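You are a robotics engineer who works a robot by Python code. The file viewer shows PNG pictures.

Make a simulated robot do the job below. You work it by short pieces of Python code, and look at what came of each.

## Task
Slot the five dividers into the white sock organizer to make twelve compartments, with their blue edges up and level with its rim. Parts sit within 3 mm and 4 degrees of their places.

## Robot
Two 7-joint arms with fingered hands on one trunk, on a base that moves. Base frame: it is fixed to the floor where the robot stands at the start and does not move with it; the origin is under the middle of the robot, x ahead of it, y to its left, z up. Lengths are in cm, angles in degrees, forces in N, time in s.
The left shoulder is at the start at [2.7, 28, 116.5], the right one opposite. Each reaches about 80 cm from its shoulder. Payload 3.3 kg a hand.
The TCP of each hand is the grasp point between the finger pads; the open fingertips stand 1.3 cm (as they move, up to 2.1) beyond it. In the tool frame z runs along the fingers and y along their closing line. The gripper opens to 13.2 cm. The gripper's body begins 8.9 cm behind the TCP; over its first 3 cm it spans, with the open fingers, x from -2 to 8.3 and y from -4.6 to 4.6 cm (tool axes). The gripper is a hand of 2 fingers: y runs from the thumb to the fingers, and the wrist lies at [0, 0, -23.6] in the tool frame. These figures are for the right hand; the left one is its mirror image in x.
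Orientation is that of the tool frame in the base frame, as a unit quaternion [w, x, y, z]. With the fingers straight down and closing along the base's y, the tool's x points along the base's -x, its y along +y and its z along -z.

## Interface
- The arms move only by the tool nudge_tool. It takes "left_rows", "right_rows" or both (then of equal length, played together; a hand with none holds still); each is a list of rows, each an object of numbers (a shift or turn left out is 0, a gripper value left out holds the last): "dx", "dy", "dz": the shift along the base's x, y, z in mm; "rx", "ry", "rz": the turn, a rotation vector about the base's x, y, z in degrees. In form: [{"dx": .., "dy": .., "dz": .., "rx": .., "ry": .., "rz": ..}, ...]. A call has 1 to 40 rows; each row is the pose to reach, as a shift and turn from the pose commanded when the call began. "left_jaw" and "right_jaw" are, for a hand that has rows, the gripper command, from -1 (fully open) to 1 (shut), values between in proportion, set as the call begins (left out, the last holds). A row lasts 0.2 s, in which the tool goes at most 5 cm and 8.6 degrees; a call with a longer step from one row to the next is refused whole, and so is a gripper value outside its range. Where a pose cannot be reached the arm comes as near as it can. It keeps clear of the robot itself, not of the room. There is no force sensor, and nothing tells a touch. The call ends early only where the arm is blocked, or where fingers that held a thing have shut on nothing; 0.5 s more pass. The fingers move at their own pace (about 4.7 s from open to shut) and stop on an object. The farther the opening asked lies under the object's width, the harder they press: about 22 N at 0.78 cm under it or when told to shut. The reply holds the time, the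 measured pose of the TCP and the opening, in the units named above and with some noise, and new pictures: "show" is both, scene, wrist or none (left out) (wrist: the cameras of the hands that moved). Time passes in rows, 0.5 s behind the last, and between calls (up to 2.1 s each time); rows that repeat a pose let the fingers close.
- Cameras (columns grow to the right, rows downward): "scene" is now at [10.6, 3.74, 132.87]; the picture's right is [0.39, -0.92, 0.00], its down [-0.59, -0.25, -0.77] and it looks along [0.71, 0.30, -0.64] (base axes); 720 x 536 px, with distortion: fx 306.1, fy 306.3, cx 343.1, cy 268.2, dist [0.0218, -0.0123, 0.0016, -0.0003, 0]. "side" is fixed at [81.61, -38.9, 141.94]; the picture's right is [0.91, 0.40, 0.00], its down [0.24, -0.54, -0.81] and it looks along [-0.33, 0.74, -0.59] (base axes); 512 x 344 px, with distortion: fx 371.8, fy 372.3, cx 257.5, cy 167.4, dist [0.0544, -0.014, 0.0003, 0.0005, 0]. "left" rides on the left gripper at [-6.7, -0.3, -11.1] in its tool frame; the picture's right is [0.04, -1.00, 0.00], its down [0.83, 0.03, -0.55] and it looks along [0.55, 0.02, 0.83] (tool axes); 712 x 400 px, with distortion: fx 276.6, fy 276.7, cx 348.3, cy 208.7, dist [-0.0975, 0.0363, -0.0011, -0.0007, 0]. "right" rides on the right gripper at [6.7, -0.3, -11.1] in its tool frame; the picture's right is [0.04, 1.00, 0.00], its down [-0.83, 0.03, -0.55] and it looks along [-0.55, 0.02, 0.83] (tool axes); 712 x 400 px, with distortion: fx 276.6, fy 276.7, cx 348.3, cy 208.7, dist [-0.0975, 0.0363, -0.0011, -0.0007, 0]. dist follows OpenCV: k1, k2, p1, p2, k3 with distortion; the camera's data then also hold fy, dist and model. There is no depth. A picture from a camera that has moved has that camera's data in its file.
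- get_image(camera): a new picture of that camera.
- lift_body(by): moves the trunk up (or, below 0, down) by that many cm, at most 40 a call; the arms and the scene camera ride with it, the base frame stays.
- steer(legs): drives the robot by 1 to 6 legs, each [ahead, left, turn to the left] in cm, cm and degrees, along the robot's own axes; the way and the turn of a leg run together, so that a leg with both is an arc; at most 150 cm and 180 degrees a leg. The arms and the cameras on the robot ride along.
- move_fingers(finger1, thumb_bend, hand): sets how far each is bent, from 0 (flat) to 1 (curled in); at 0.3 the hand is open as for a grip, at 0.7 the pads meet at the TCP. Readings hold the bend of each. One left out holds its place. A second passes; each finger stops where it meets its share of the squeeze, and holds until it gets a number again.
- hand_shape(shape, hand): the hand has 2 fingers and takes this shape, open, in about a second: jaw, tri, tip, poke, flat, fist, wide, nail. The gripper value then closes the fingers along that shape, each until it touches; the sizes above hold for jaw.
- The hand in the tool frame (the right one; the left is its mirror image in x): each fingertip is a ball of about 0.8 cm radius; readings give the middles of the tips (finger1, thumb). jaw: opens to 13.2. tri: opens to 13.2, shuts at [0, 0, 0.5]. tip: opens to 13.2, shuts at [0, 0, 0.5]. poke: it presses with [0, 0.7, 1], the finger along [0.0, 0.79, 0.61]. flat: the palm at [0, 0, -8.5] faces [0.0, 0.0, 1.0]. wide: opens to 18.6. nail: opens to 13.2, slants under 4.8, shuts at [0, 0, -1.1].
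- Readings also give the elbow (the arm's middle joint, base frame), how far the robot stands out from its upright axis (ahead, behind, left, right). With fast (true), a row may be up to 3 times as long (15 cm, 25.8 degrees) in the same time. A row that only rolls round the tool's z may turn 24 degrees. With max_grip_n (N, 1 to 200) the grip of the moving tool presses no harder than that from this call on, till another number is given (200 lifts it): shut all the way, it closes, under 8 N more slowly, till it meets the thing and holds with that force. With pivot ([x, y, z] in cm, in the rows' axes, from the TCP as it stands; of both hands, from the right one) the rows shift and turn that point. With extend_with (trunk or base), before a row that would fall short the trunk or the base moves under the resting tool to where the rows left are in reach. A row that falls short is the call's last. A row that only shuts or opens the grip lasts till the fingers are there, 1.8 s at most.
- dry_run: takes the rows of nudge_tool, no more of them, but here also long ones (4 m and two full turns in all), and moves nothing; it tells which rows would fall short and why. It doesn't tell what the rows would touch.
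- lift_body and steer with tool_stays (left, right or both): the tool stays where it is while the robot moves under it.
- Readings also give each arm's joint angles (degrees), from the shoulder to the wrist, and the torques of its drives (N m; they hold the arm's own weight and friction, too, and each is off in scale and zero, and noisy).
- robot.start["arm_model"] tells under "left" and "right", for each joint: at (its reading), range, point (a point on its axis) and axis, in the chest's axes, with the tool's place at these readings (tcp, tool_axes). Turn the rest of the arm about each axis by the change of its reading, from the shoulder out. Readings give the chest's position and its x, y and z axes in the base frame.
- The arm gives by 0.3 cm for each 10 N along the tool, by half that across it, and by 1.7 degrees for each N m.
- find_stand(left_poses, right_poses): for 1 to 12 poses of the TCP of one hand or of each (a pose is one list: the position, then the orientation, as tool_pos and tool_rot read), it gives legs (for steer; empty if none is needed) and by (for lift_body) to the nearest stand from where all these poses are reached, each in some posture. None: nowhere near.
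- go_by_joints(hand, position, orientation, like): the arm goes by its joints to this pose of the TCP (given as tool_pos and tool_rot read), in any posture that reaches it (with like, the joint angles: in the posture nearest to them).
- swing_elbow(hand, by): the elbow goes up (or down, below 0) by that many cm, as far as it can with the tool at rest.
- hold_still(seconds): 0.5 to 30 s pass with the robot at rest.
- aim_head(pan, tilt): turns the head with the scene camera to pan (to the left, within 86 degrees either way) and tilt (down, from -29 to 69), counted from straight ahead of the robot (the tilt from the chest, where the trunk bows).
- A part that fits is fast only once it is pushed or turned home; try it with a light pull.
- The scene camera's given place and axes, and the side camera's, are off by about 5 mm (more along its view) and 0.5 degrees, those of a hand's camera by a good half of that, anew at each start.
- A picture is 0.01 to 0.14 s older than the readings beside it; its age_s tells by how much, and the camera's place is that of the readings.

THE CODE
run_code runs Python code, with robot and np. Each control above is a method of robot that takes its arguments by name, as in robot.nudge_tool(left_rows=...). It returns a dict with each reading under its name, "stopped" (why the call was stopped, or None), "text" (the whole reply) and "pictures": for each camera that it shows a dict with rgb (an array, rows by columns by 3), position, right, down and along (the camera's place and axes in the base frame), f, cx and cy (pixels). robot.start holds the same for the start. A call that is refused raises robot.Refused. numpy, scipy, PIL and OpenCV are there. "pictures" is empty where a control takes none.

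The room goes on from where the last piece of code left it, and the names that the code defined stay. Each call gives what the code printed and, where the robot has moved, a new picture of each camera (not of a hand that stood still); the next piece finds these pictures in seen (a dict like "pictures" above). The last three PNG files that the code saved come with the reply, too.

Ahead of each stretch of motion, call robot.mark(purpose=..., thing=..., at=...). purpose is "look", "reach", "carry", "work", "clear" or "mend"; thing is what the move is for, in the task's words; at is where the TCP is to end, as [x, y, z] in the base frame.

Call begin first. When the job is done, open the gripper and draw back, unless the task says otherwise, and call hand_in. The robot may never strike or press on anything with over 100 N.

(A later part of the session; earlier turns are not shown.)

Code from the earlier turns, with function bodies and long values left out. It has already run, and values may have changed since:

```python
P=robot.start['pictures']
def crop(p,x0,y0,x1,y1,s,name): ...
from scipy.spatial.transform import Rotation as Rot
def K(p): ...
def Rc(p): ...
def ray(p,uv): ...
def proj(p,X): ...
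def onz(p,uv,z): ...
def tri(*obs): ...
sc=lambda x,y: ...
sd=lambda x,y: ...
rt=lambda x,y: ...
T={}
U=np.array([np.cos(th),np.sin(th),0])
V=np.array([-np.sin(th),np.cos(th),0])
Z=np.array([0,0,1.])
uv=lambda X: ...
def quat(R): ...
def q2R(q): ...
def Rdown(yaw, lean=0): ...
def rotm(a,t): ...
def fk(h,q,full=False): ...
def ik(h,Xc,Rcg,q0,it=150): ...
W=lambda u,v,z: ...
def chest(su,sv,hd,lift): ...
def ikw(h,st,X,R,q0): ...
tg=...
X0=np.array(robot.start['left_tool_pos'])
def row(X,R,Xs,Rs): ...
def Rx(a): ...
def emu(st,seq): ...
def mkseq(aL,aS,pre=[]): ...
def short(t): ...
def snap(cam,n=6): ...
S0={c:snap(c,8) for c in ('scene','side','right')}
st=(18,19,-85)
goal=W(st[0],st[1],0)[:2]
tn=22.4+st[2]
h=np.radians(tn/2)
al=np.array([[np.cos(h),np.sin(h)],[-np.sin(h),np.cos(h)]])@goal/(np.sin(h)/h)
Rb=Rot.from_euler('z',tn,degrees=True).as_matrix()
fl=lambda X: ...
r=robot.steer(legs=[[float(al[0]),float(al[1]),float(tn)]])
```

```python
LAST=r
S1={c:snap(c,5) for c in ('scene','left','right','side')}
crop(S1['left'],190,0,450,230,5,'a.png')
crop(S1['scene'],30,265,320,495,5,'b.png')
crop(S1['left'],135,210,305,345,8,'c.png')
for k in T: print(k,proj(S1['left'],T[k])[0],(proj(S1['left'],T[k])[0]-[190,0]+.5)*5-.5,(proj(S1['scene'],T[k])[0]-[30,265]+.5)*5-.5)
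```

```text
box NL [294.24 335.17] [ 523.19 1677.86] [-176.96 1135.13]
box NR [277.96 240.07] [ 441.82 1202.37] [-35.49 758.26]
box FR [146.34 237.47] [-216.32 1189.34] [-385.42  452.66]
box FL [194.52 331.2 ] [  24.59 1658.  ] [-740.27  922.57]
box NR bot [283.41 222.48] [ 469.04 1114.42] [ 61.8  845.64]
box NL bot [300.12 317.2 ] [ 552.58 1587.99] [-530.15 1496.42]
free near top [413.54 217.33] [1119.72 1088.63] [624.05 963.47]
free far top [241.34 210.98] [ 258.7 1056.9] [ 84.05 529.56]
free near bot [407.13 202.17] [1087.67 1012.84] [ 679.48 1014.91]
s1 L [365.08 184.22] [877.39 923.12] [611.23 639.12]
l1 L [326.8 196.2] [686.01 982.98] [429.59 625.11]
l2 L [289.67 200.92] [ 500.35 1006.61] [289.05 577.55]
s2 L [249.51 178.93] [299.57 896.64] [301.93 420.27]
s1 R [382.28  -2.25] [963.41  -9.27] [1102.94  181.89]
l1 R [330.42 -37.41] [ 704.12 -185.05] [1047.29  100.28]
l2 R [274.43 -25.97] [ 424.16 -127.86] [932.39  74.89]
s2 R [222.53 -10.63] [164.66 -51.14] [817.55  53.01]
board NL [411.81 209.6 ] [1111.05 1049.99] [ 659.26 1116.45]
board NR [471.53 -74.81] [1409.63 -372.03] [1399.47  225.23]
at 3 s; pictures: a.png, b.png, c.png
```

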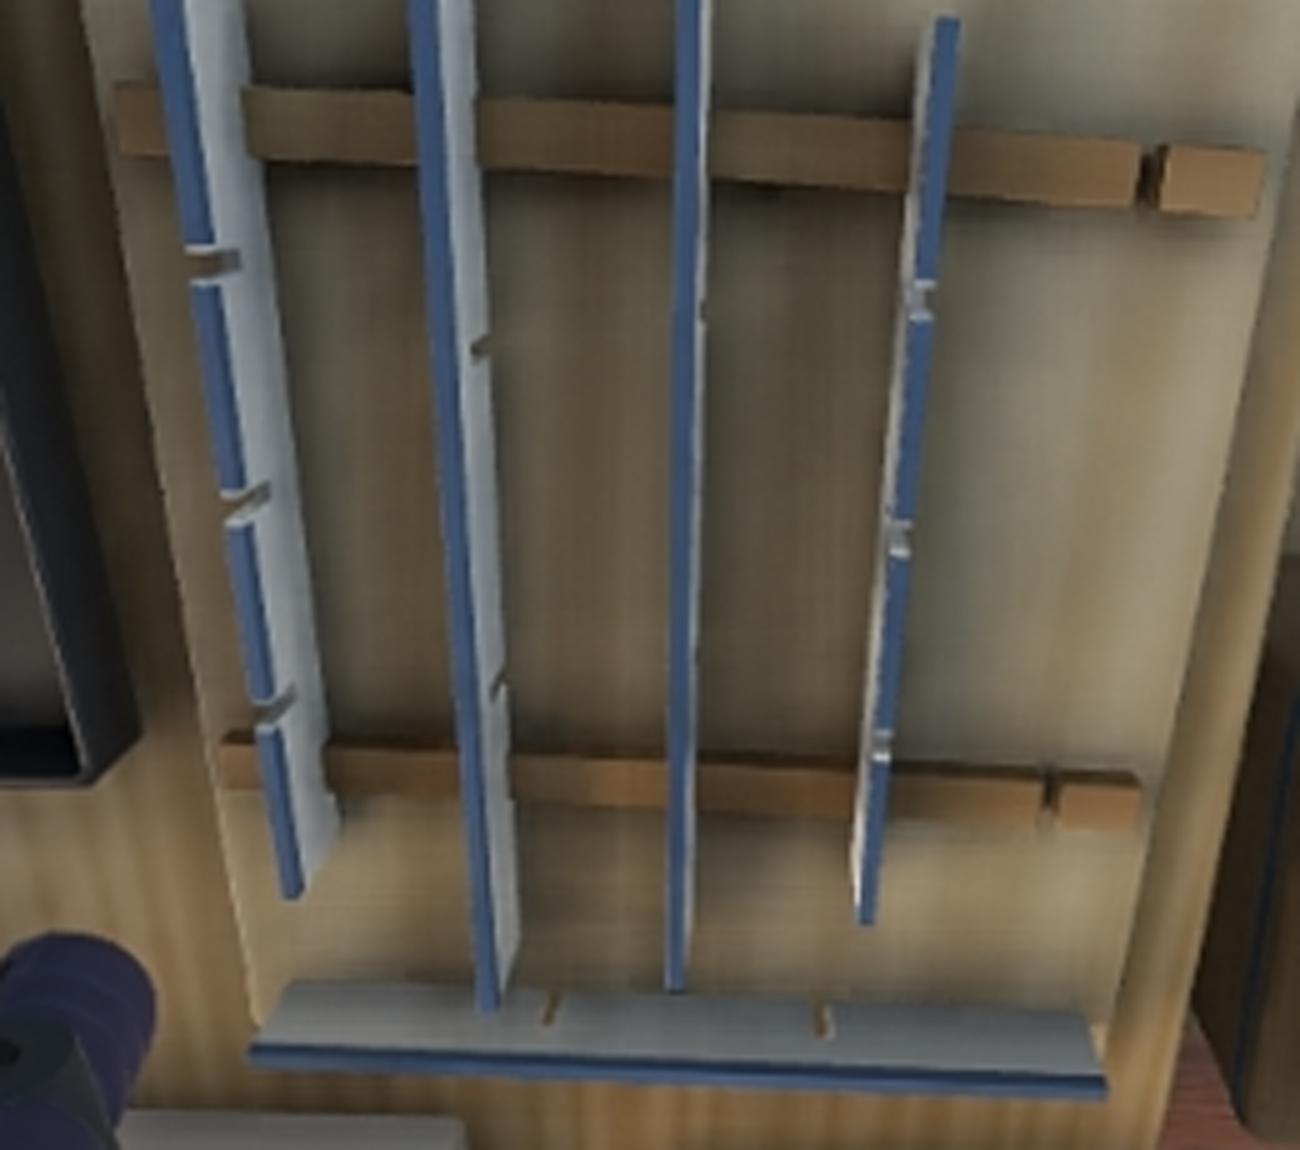

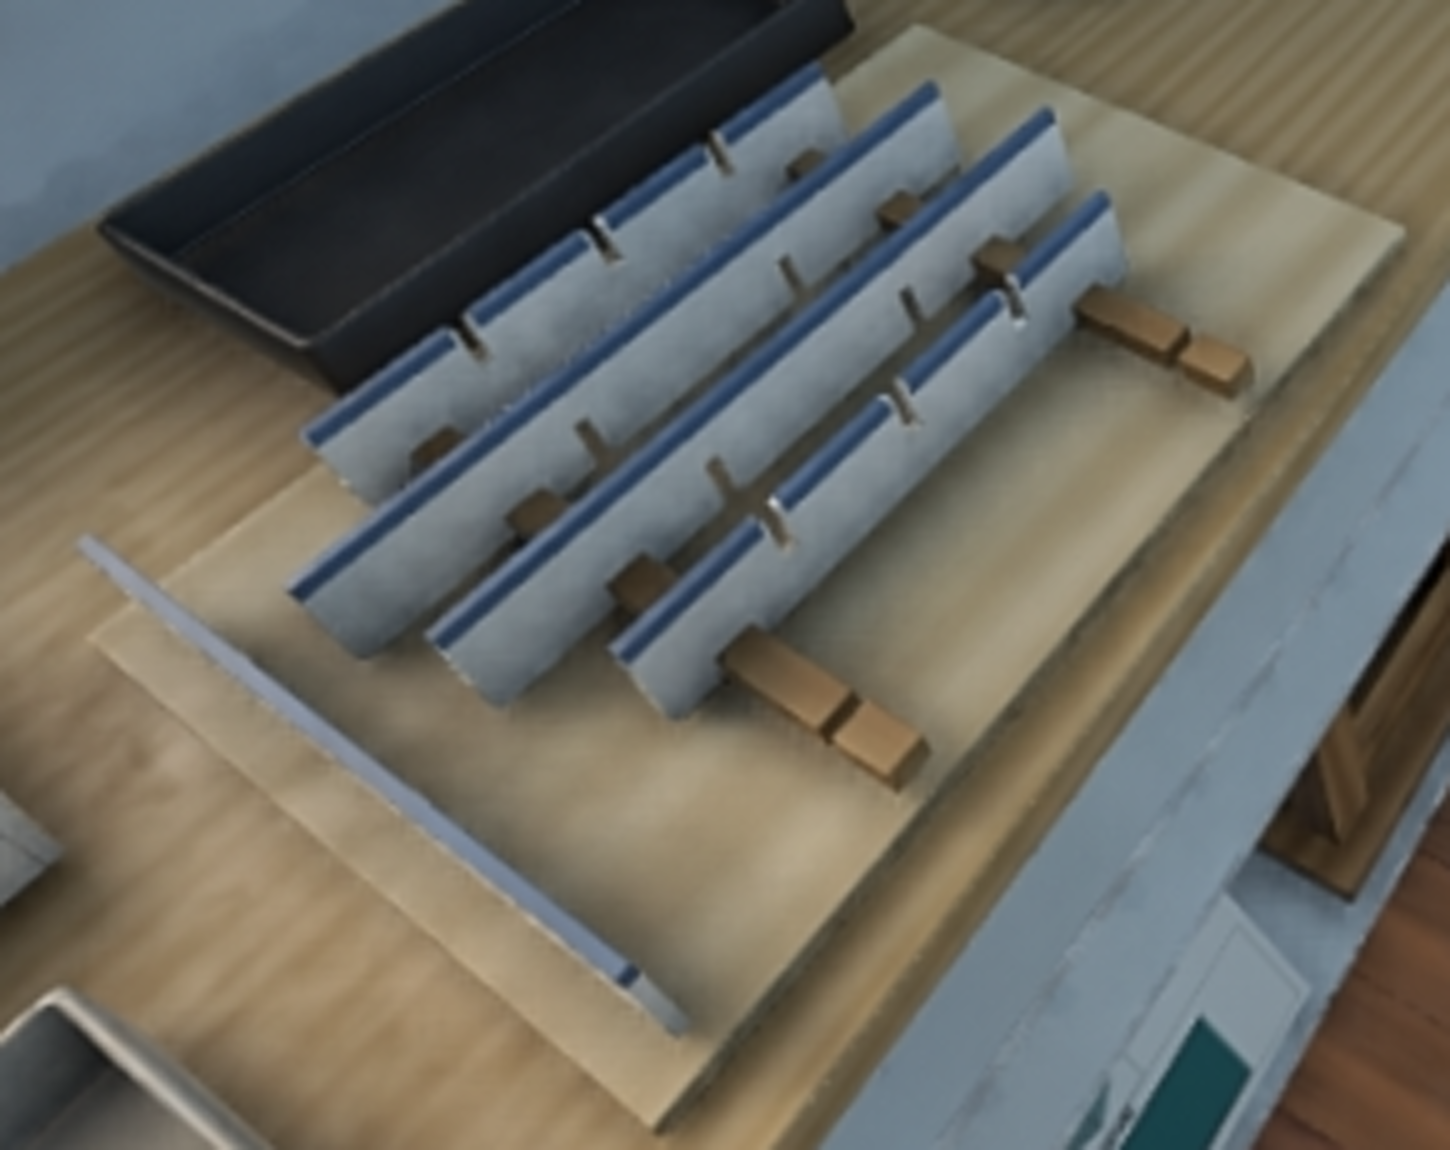

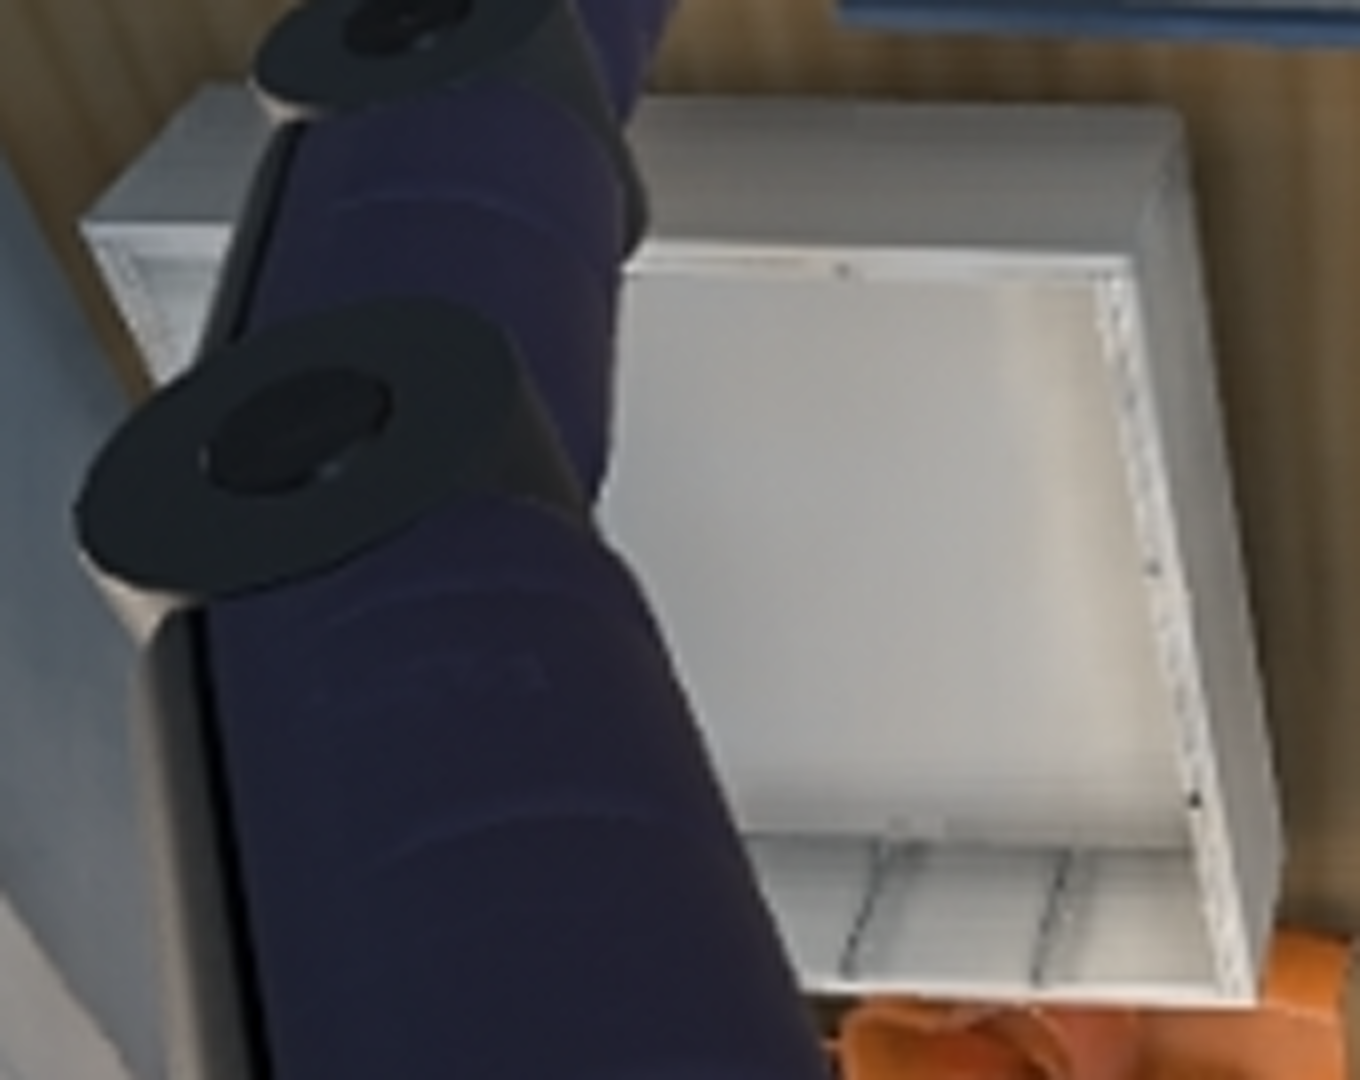

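```python
def cv(p,x0,y0,s): return lambda x,y:(p,(x0+(x+.5)/s-.5,y0+(y+.5)/s-.5))
lf=cv(S1['left'],190,0,5);sc=cv(S1['scene'],30,265,5);lb=cv(S1['left'],135,210,8)
pts={'s1 L':[lf(866,925),sc(614,648)],'s1 R':[lf(948,17),sc(1103,192)],
's1 n1':[lf(881,746),sc(763,510)],'s1 n2':[lf(900,538),sc(890,387)],'s1 n3':[lf(922,301),sc(1003,282)],
's2 L':[lf(293,898),sc(304,434)],'s2 n1':[lf(266,715),sc(457,320)],'s2 n2':[lf(236,508),sc(591,224)],'s2 n3':[lf(202,265),sc(710,139)],
'l1 L':[lf(675,992),sc(430,636)],'l2 L':[lf(488,1012),sc(292,590)],
'free N':[lf(1107,1095),sc(625,968)],'free F':[lf(249,1060),sc(84,537)],
's1 Lbot':[lf(858,858),sc(674,720)],'l2 Lbot':[lf(513,945),sc(361,659)]}
T1={}
for k,o in pts.items():
    X,e=tri(*o);T1[k]=X;print(k,uv(X),e,'| z=84.1:',uv(onz(*o[0],84.1)),uv(onz(*o[1],84.1)))
print('thick',np.linalg.norm(onz(*lf(936,17),84.1)-onz(*lf(961,19),84.1)))
for k,o in dict(NR=lb(1133,258),FR=lb(78,222),NL=lb(1257,1008)).items(): print(k,uv(onz(*o,84.1)))
```

```text
s1 L [62.72 -0.79 83.75] [0.17, 0.17] | z=84.1: [62.84 -0.82 84.1 ] [62.28 -0.84 84.1 ]
s1 R [ 61.86 -24.43  83.7 ] [0.21, 0.21] | z=84.1: [ 62.01 -24.23  84.1 ] [ 61.45 -24.35  84.1 ]
s1 n1 [62.54 -6.67 83.67] [0.19, 0.19] | z=84.1: [62.68 -6.68 84.1 ] [62.04 -6.67 84.1 ]
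s1 n2 [ 62.35 -12.61  83.8 ] [0.17, 0.17] | z=84.1: [ 62.47 -12.55  84.1 ] [ 61.99 -12.61  84.1 ]
s1 n3 [ 62.1  -18.48  83.86] [0.22, 0.22] | z=84.1: [ 62.24 -18.32  84.1 ] [ 61.78 -18.52  84.1 ]
s2 L [80.62 -1.41 83.65] [0.17, 0.17] | z=84.1: [80.58 -1.5  84.1 ] [79.89 -1.41 84.1 ]
s2 n1 [80.34 -7.41 83.82] [0.13, 0.13] | z=84.1: [80.33 -7.41 84.1 ] [79.87 -7.38 84.1 ]
s2 n2 [ 80.1  -13.24  83.87] [0.15, 0.15] | z=84.1: [ 80.12 -13.17  84.1 ] [ 79.67 -13.22  84.1 ]
s2 n3 [ 79.88 -19.11  83.86] [0.17, 0.17] | z=84.1: [ 79.91 -19.    84.1 ] [ 79.46 -19.08  84.1 ]
l1 L [68.7   1.68 83.76] [0.25, 0.25] | z=84.1: [68.83  1.71 84.1 ] [68.12  1.58 84.1 ]
l2 L [74.86  2.69 83.5 ] [0.28, 0.28] | z=84.1: [74.91  2.57 84.1 ] [73.91  2.61 84.1 ]
free N [54.16  5.59 83.68] [0.23, 0.23] | z=84.1: [54.39  5.52 84.1 ] [53.7   5.45 84.1 ]
free F [83.22  4.71 83.71] [0.18, 0.18] | z=84.1: [83.19  4.61 84.1 ] [82.51  4.65 84.1 ]
s1 Lbot [62.69 -0.77 78.73] [0.3, 0.3] | z=84.1: [63.19 -3.11 84.1 ] [58.47 -0.06 84.1 ]
l2 Lbot [74.79  2.74 78.87] [0.34, 0.34] | z=84.1: [73.86  0.07 84.1 ] [69.39  3.09 84.1 ]
thick 0.5684385498393103
NR [77.8  11.06 84.1 ]
FR [102.52  10.75  84.1 ]
NL [78.13 41.14 84.1 ]
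at 3 s; pictures: none, as the robot has not moved
```

```python
from scipy.spatial.transform import Slerp
from scipy.interpolate import PchipInterpolator
CMD=[np.array(LAST['left_tool_pos']),q2R(LAST['left_tool_rot'])]
LOG=[]
def meas(r=None):
    r=r or LAST;return np.array(r['left_tool_pos']),q2R(r['left_tool_rot'])
def ang(R): return np.degrees(np.arctan2(R[:,0]@V,R[:,0]@U))
def rep():
    X,R=meas();print('t',LAST['time'],'stop',LAST['stopped'],'uv',uv(X),'a %.2f'%ang(R),'err',uv(X-CMD[0]),'rot err',uv(np.degrees(Rot.from_matrix(R@CMD[1].T).as_rotvec())),'w',LAST['left_gripper_width'])
    print('  q',LAST['left_joint angles'],'tau',LAST['left_joint torques'],'tips',LAST['left_fingertips'],'chest',LAST['chest position'])
jaw=lambda w:float(1-2*w/13.2)
def play(poses,dry=False,**kw):
    global LAST
    rows=[row(X,R,*CMD) for X,R in poses]
    if dry: return robot.dry_run(left_rows=rows)['text']
    LAST=robot.nudge_tool(left_rows=rows,**kw)
    CMD[0],CMD[1]=np.array(poses[-1][0]),poses[-1][1]
    LOG.append((CMD[0].copy(),CMD[1].copy(),LAST));rep()
    if LAST['stopped'] or 'short' in LAST['text']:print(LAST['text'])
def ease(n):
    t=np.arange(1,n+1)/n;return t*t*(3-2*t)
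def line(X,R,n,frm=None,lin=False):
    Xs,Rs=frm or CMD;rv=Rot.from_matrix(R@Rs.T).as_rotvec()
    return [(Xs+(X-Xs)*s,Rot.from_rotvec(rv*s).as_matrix()@Rs) for s in (np.arange(1,n+1)/n if lin else ease(n))]
D=lambda a:np.cos(np.radians(a))*U+np.sin(np.radians(a))*V
aR=87.95
c1=W(62.35,-12.58,83.9);G=c1-1.7*D(aR)-2.0*Z
ps=line(G+6*Z,Rx(aR),15)
print(play(ps,dry=True))
robot.mark(purpose='reach',thing='first short divider',at=fl(G))
play(ps,left_jaw=jaw(2.8))
H1=snap('left',4);crop(H1,200,0,500,400,3,'a.png')
s=snap('scene',4);crop(s,100,170,330,440,4,'b.png')
s=snap('side',4);crop(s,220,130,340,320,6,'c.png')
```

```text
every row is in reach
left fingertips at the last pose, as now bent (base frame): [[69.8, 13.1, 87.5], [55.9, 8.0, 87.5]]
t 7.1 stop None uv [ 62.16 -14.14  88.01] a 87.64 err [-0.13  0.14  0.11] rot err [ 0.03  0.16 -0.31] w 2.9
  q [-42.5, 131.2, 24.0, 111.3, -53.9, 16.4, -134.7] tau [9.47, 4.58, 3.61, -1.51, -0.1, 0.02, -0.1] tips [[-0.03, 2.18, 0.44], [-0.05, -2.16, 0.42]] chest [10.28, 23.16, 116.51]
at 7 s; pictures: scene, left, side, a.png, b.png, c.png
```

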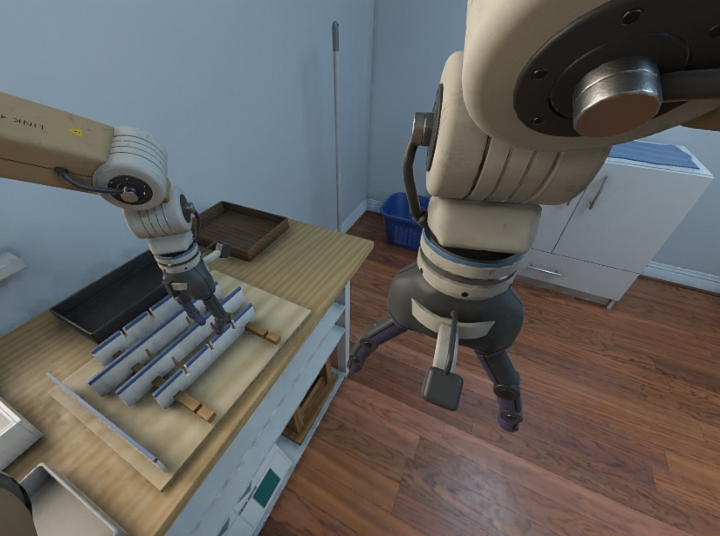

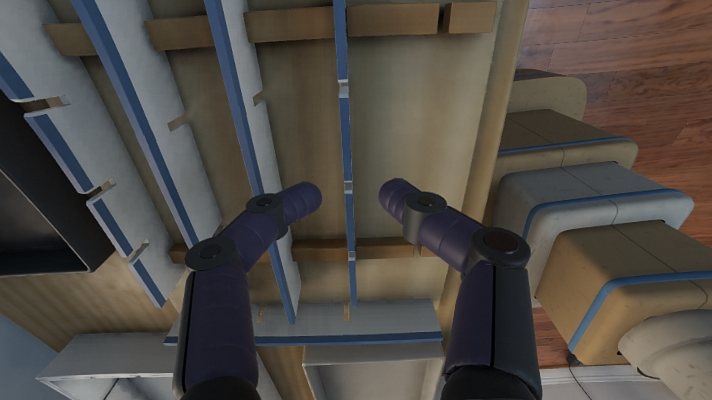

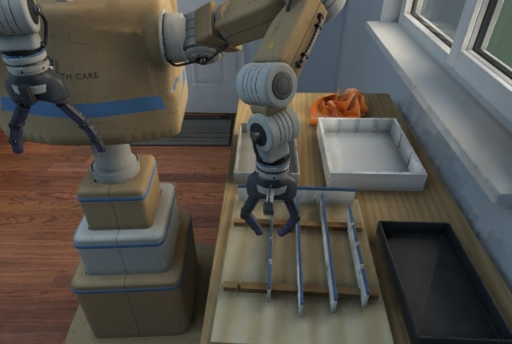

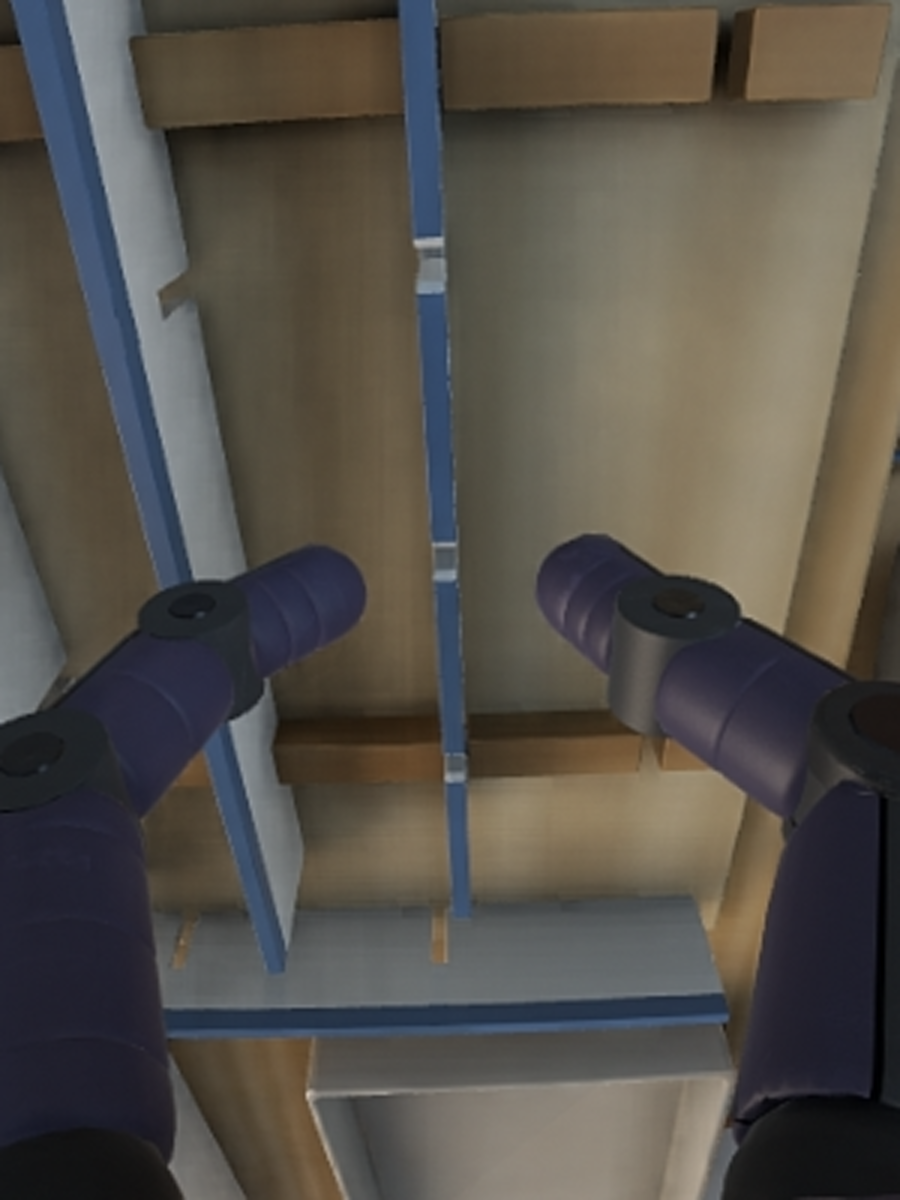

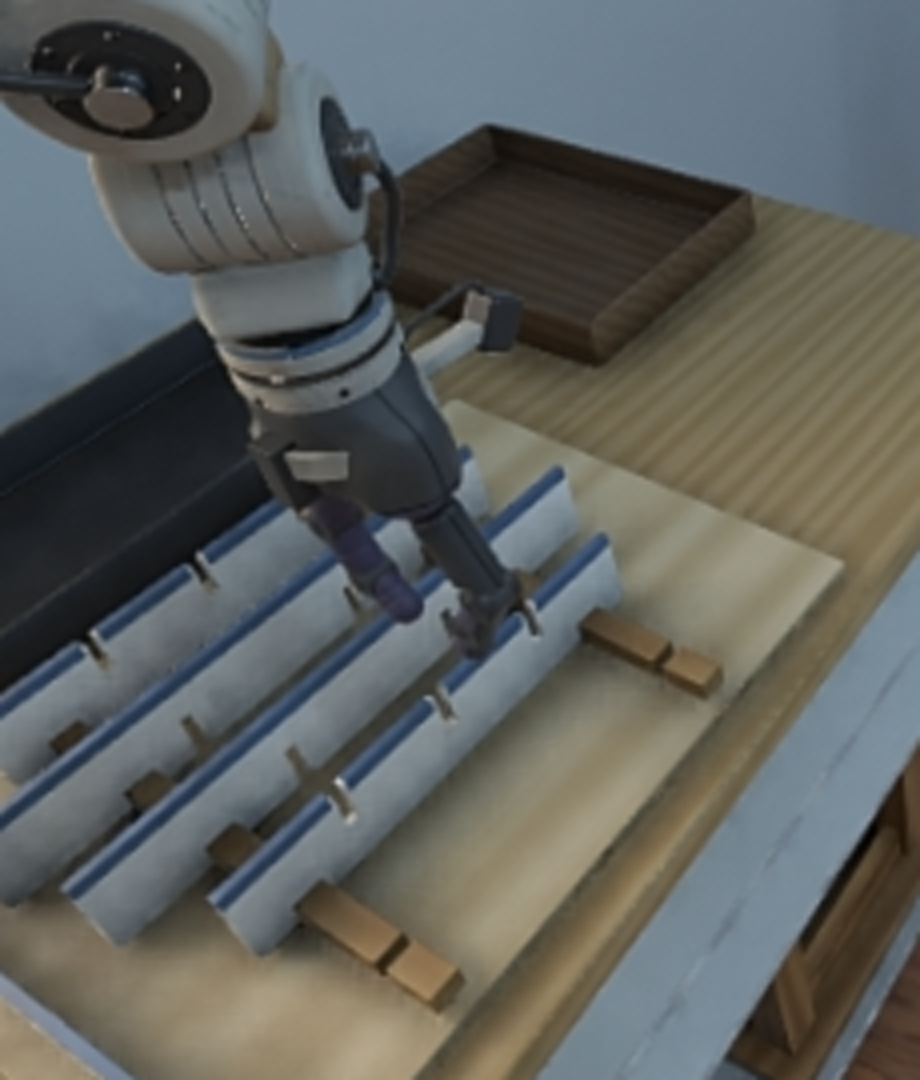

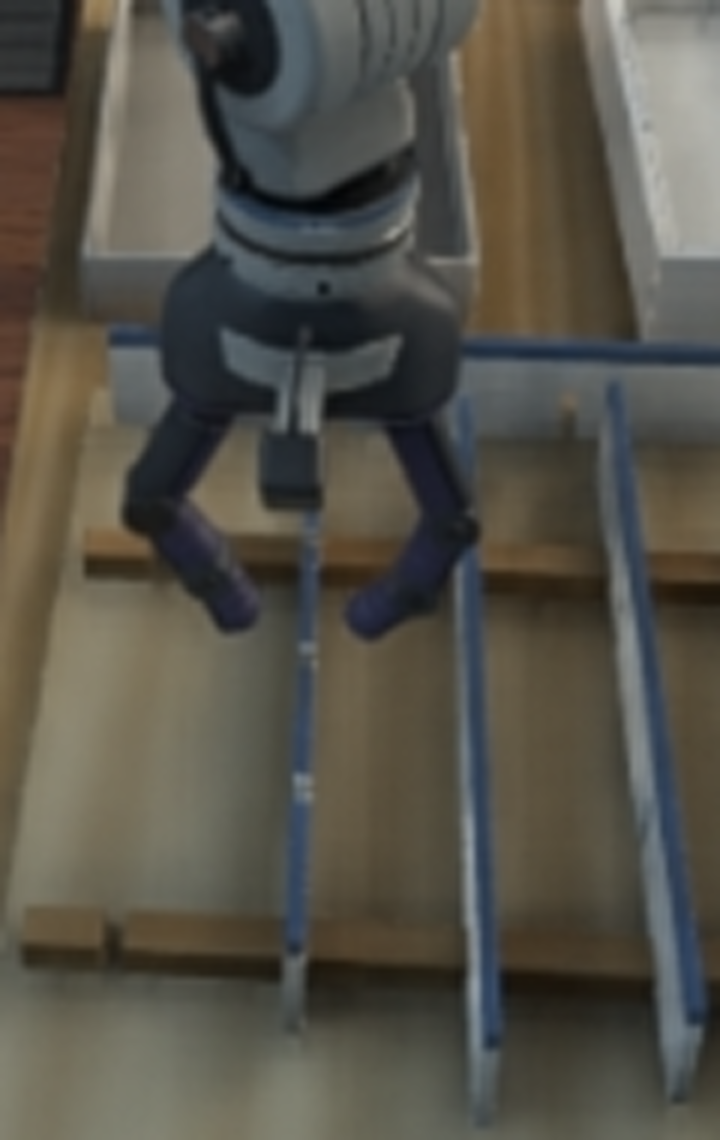

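```python
from scipy.ndimage import map_coordinates, gaussian_filter1d
X,R=meas()
# camera in tool frame, from the readings
camP=[];camR=[]
for p,rr in ((P['left'],robot.start),(S1['left'],r),(H1,LAST)):
    X_,R_=meas(rr);camP.append(R_.T@(p['position']-X_));camR.append(Rc(p)@R_)
np.set_printoptions(precision=3);print(np.array(camP));print(camR)
CPt=np.mean(camP,0);CRt=Rot.from_matrix(camR).mean().as_matrix()
def intool(p):
    q=dict(p);q['position']=CPt;q['right'],q['down'],q['along']=CRt;return q
Ht=intool(H1)
for n,px in dict(midA=(208,252),midB=(503,244),disA=(264,202),disB=(426,201)).items():
    o,d=ray(Ht,px);print(n,o+d*(-1.1-o[0])/d[0])
h=cv(H1,200,0,3)
for n,px in dict(tipA=(367,594),tipB=(537,583)).items():
    o,d=ray(Ht,h(*px)[1]);print(n,o+d*(0-o[0])/d[0],o+d*(0.43-o[2])/d[2])
for k,o in {'L':[h(462,918),lf(866,925)],'n1':[h(456,768),lf(881,746)],'n2':[h(445,563),lf(900,538)],'n3':[h(430,265),lf(922,301)],'l1L':[h(277,972),lf(675,992)]}.items():
    X_,e=tri(*o);print(k,uv(X_),e,uv(onz(*o[0],84)),R.T@(onz(*o[0],84)-X))
print('thick',np.linalg.norm(onz(*h(401,20),84)-onz(*h(435,20),84)),'lead-in',np.linalg.norm(onz(*h(430,238),84)-onz(*h(432,293),84)))
crop(H1,320,60,380,200,9,'a.png');crop(H1,0,60,160,240,7,'b.png')
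```

```text
[[ -6.688  -0.222 -11.173]
 [ -6.735  -0.231 -11.079]
 [ -6.709  -0.299 -11.123]]
[array([[ 0.04 , -0.999,  0.003],
       [ 0.833,  0.032, -0.552],
       [ 0.552,  0.025,  0.834]]), array([[ 0.043, -0.999, -0.001],
       [ 0.833,  0.036, -0.552],
       [ 0.552,  0.022,  0.834]]), array([[ 0.04 , -0.999,  0.001],
       [ 0.833,  0.033, -0.552],
       [ 0.551,  0.023,  0.834]])]
midA [-1.1    4.383 -4.837]
midB [-1.1   -4.746 -4.89 ]
disA [-1.1    3.315 -1.964]
disB [-1.1   -2.958 -2.296]
tipA [0.    1.278 0.038] [0.236 1.332 0.43 ]
tipB [ 0.    -1.407  0.195] [ 0.139 -1.431  0.43 ]
L [62.795 -0.759 84.002] [0.04, 0.04] [62.755 -0.74  84.   ] [13.407  0.051  4.016]
n1 [62.581 -6.555 83.851] [0.08, 0.08] [62.493 -6.662 84.   ] [7.479 0.032 4.014]
n2 [ 62.376 -12.488  84.009] [0.09, 0.09] [ 62.293 -12.442  84.   ] [1.695 0.071 4.011]
n3 [ 62.127 -18.192  83.088] [0.05, 0.05] [ 62.071 -18.304  84.   ] [-4.171  0.09   4.008]
l1L [68.839  1.989 83.673] [0.03, 0.03] [68.663  1.523 84.   ] [15.91   5.862  4.002]
thick 0.5159359225040734 lead-in 0.9057834771445237
at 7 s; pictures: a.png, b.png
```

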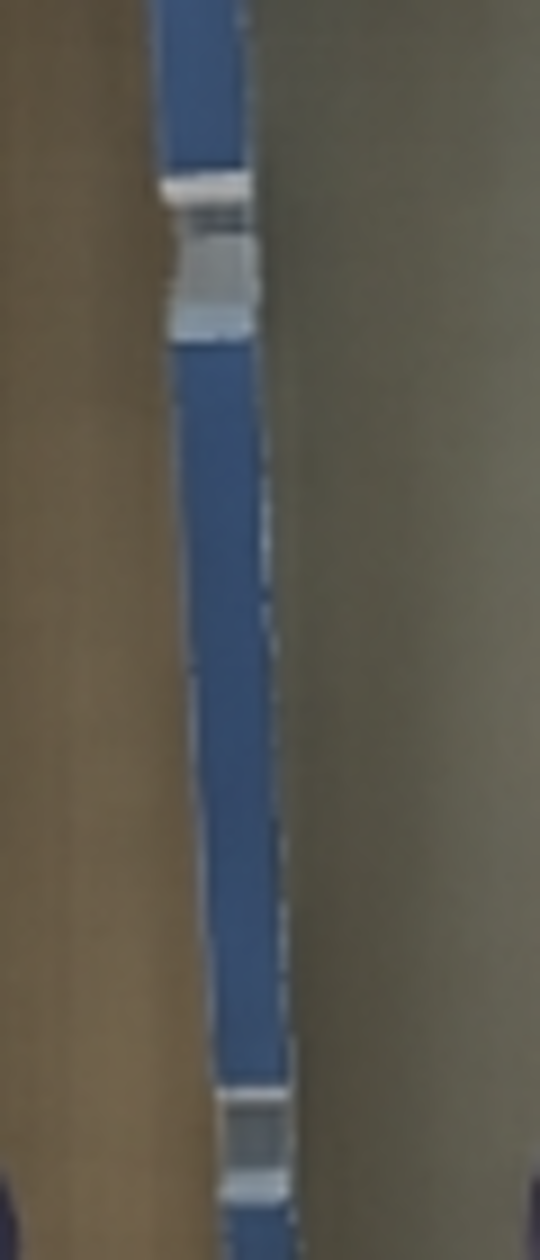

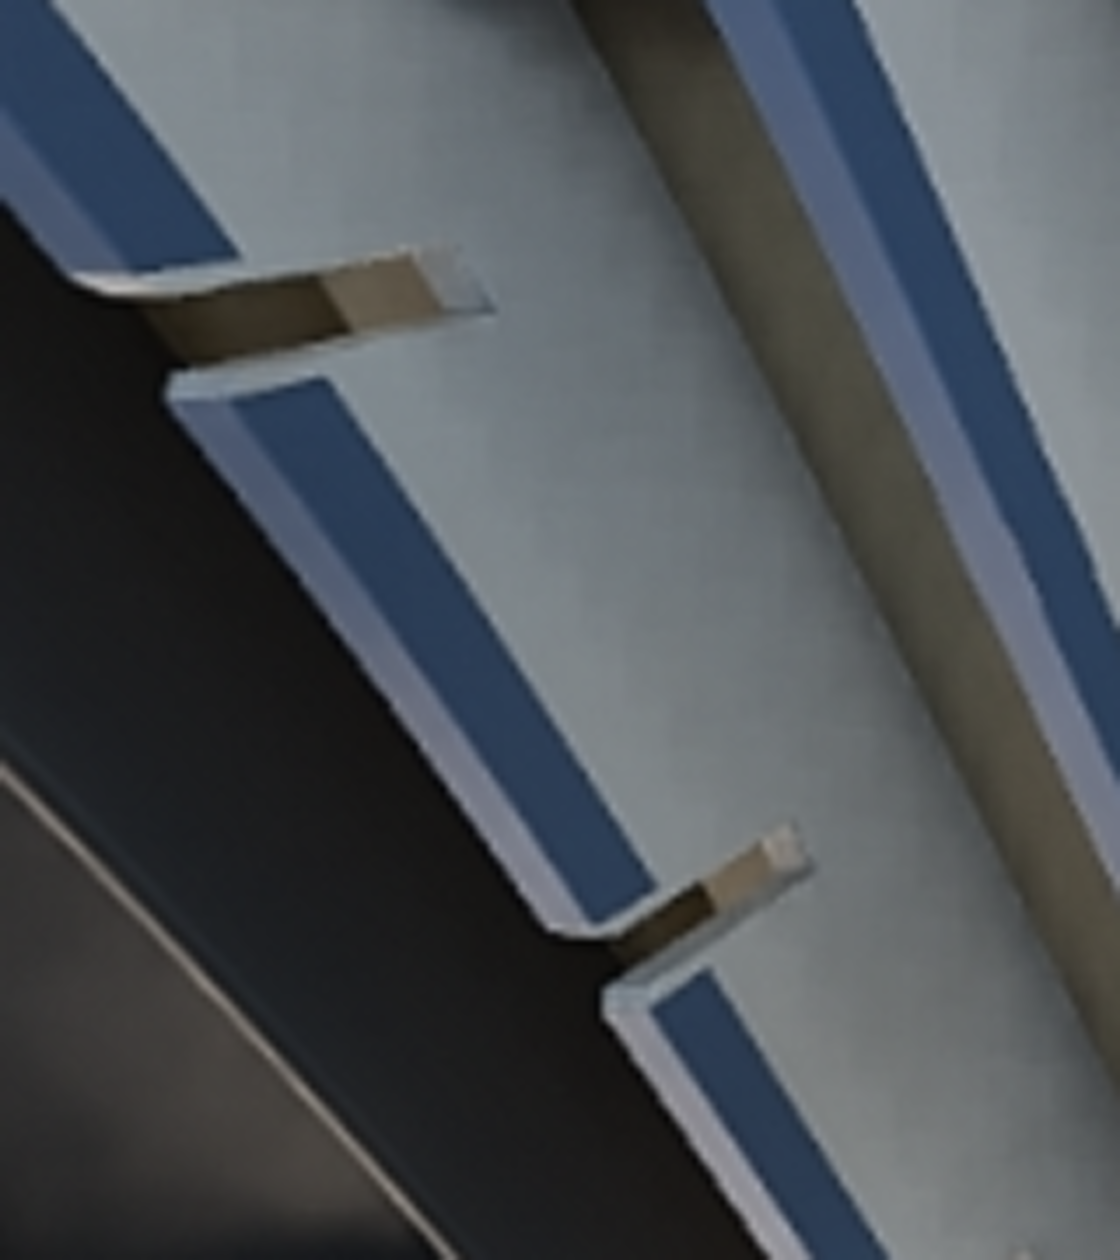

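```python
X,R=meas()
tgt=X+R@np.array([0.65,0.12,0]);tgt[2]=81.9
Xn=CMD[0]+tgt-X;Rn=Rx(aR+0.15)
robot.mark(purpose='reach',thing='first short divider',at=fl(tgt))
play(line(Xn,Rn,6))
H2=snap('left',3)
play([(Xn,Rn)],left_jaw=1)
H3=snap('left',3)
crop(np.hstack([H2['rgb'][:,270:430],H3['rgb'][:,270:430]]),0,0,320,400,3,'a.png')
```

```text
t 8.7 stop None uv [ 62.218 -13.584  81.99 ] a 87.64 err [-0.218  0.05   0.2  ] rot err [ 0.     0.    -0.456] w 2.9
  q [-53.2, 130.3, 24.3, 109.5, -48.0, 8.8, -135.4] tau [9.5, 3.11, 3.12, -1.47, 0.05, -0.16, -0.14] tips [[-0.03, 2.18, 0.44], [-0.05, -2.16, 0.42]] chest [10.3, 23.08, 116.4]
t 10.8 stop None uv [ 62.257 -13.568  81.96 ] a 87.64 err [-0.179  0.066  0.17 ] rot err [ 0.     0.    -0.456] w 0.44
  q [-53.2, 130.2, 24.3, 109.6, -48.0, 8.8, -135.4] tau [9.96, 3.72, 3.89, -0.86, 0.26, 0.24, -0.08] tips [[0.03, 0.61, 0.4], [0.07, -0.98, 0.26]] chest [10.33, 23.09, 116.4]
at 11 s; pictures: scene, left, side, a.png
```

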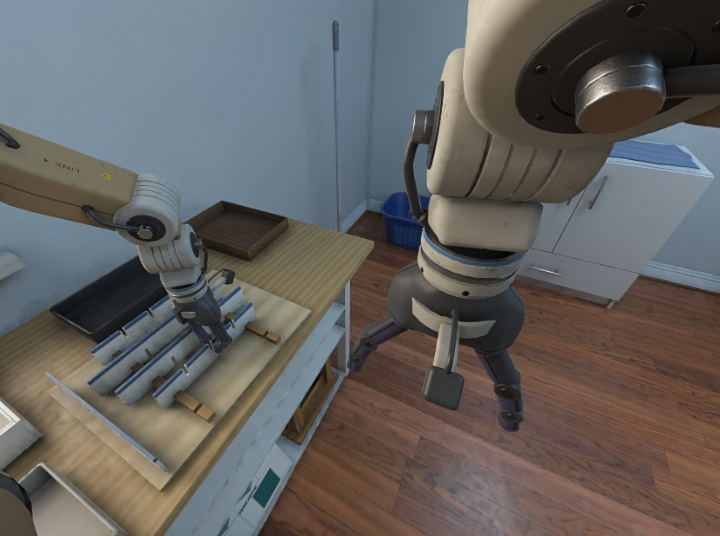

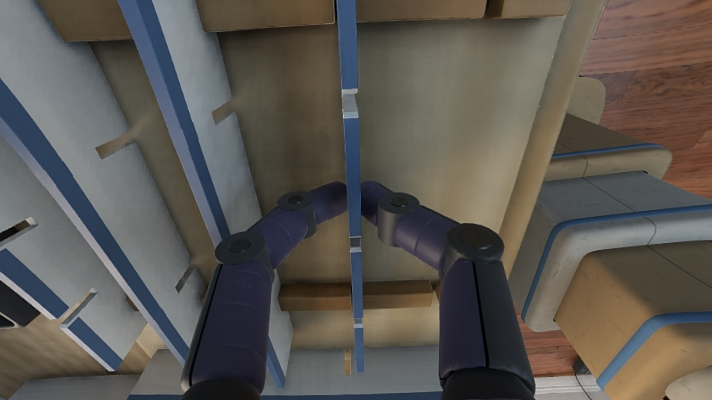

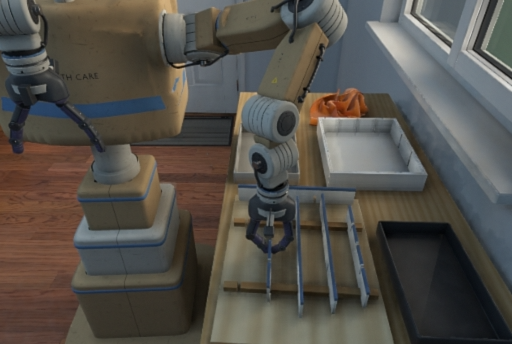

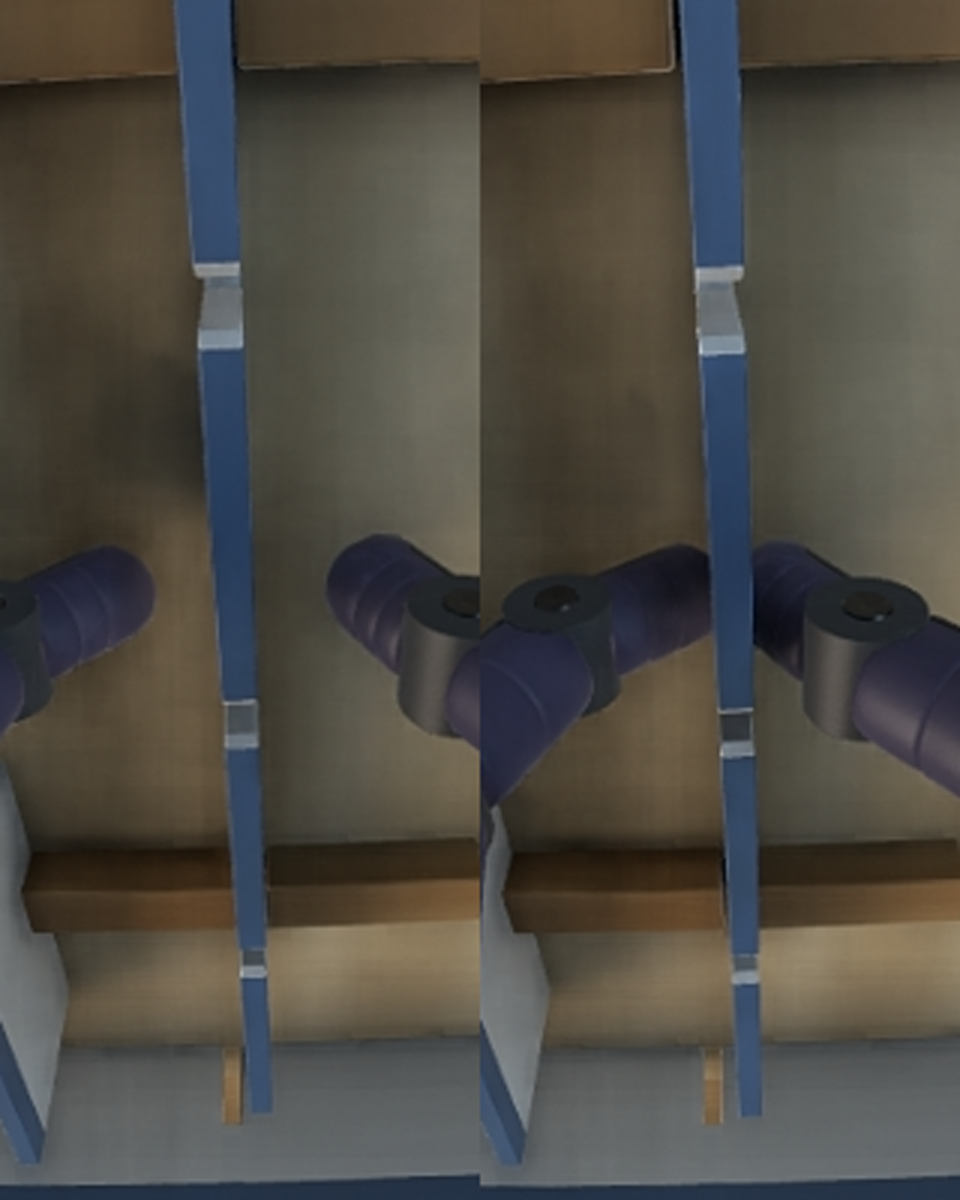

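```python
robot.mark(purpose='carry',thing='first short divider',at=fl(W(91,30.7,82)))
play(line(CMD[0]+7.5*Z,CMD[1],7))
H4=snap('left',3)
crop(np.hstack([H3['rgb'][:,270:430],H4['rgb'][:,270:430]]),0,0,320,400,3,'a.png')
s=snap('scene',4);crop(s,100,230,330,440,5,'b.png')
s2=snap('side',4);crop(s2,220,150,340,320,6,'c.png')
```

```text
t 12.5 stop None uv [ 62.386 -13.545  89.48 ] a 87.64 err [-0.05   0.089  0.19 ] rot err [-0.062  0.096 -0.456] w 0.44
  q [-38.6, 130.5, 23.5, 113.0, -56.0, 17.9, -134.8] tau [8.91, 4.82, 3.47, -2.08, -0.09, 0.07, -0.14] tips [[0.03, 0.61, 0.4], [0.07, -0.98, 0.26]] chest [10.3, 23.1, 116.4]
at 13 s; pictures: scene, left, side, a.png, b.png, c.png
```

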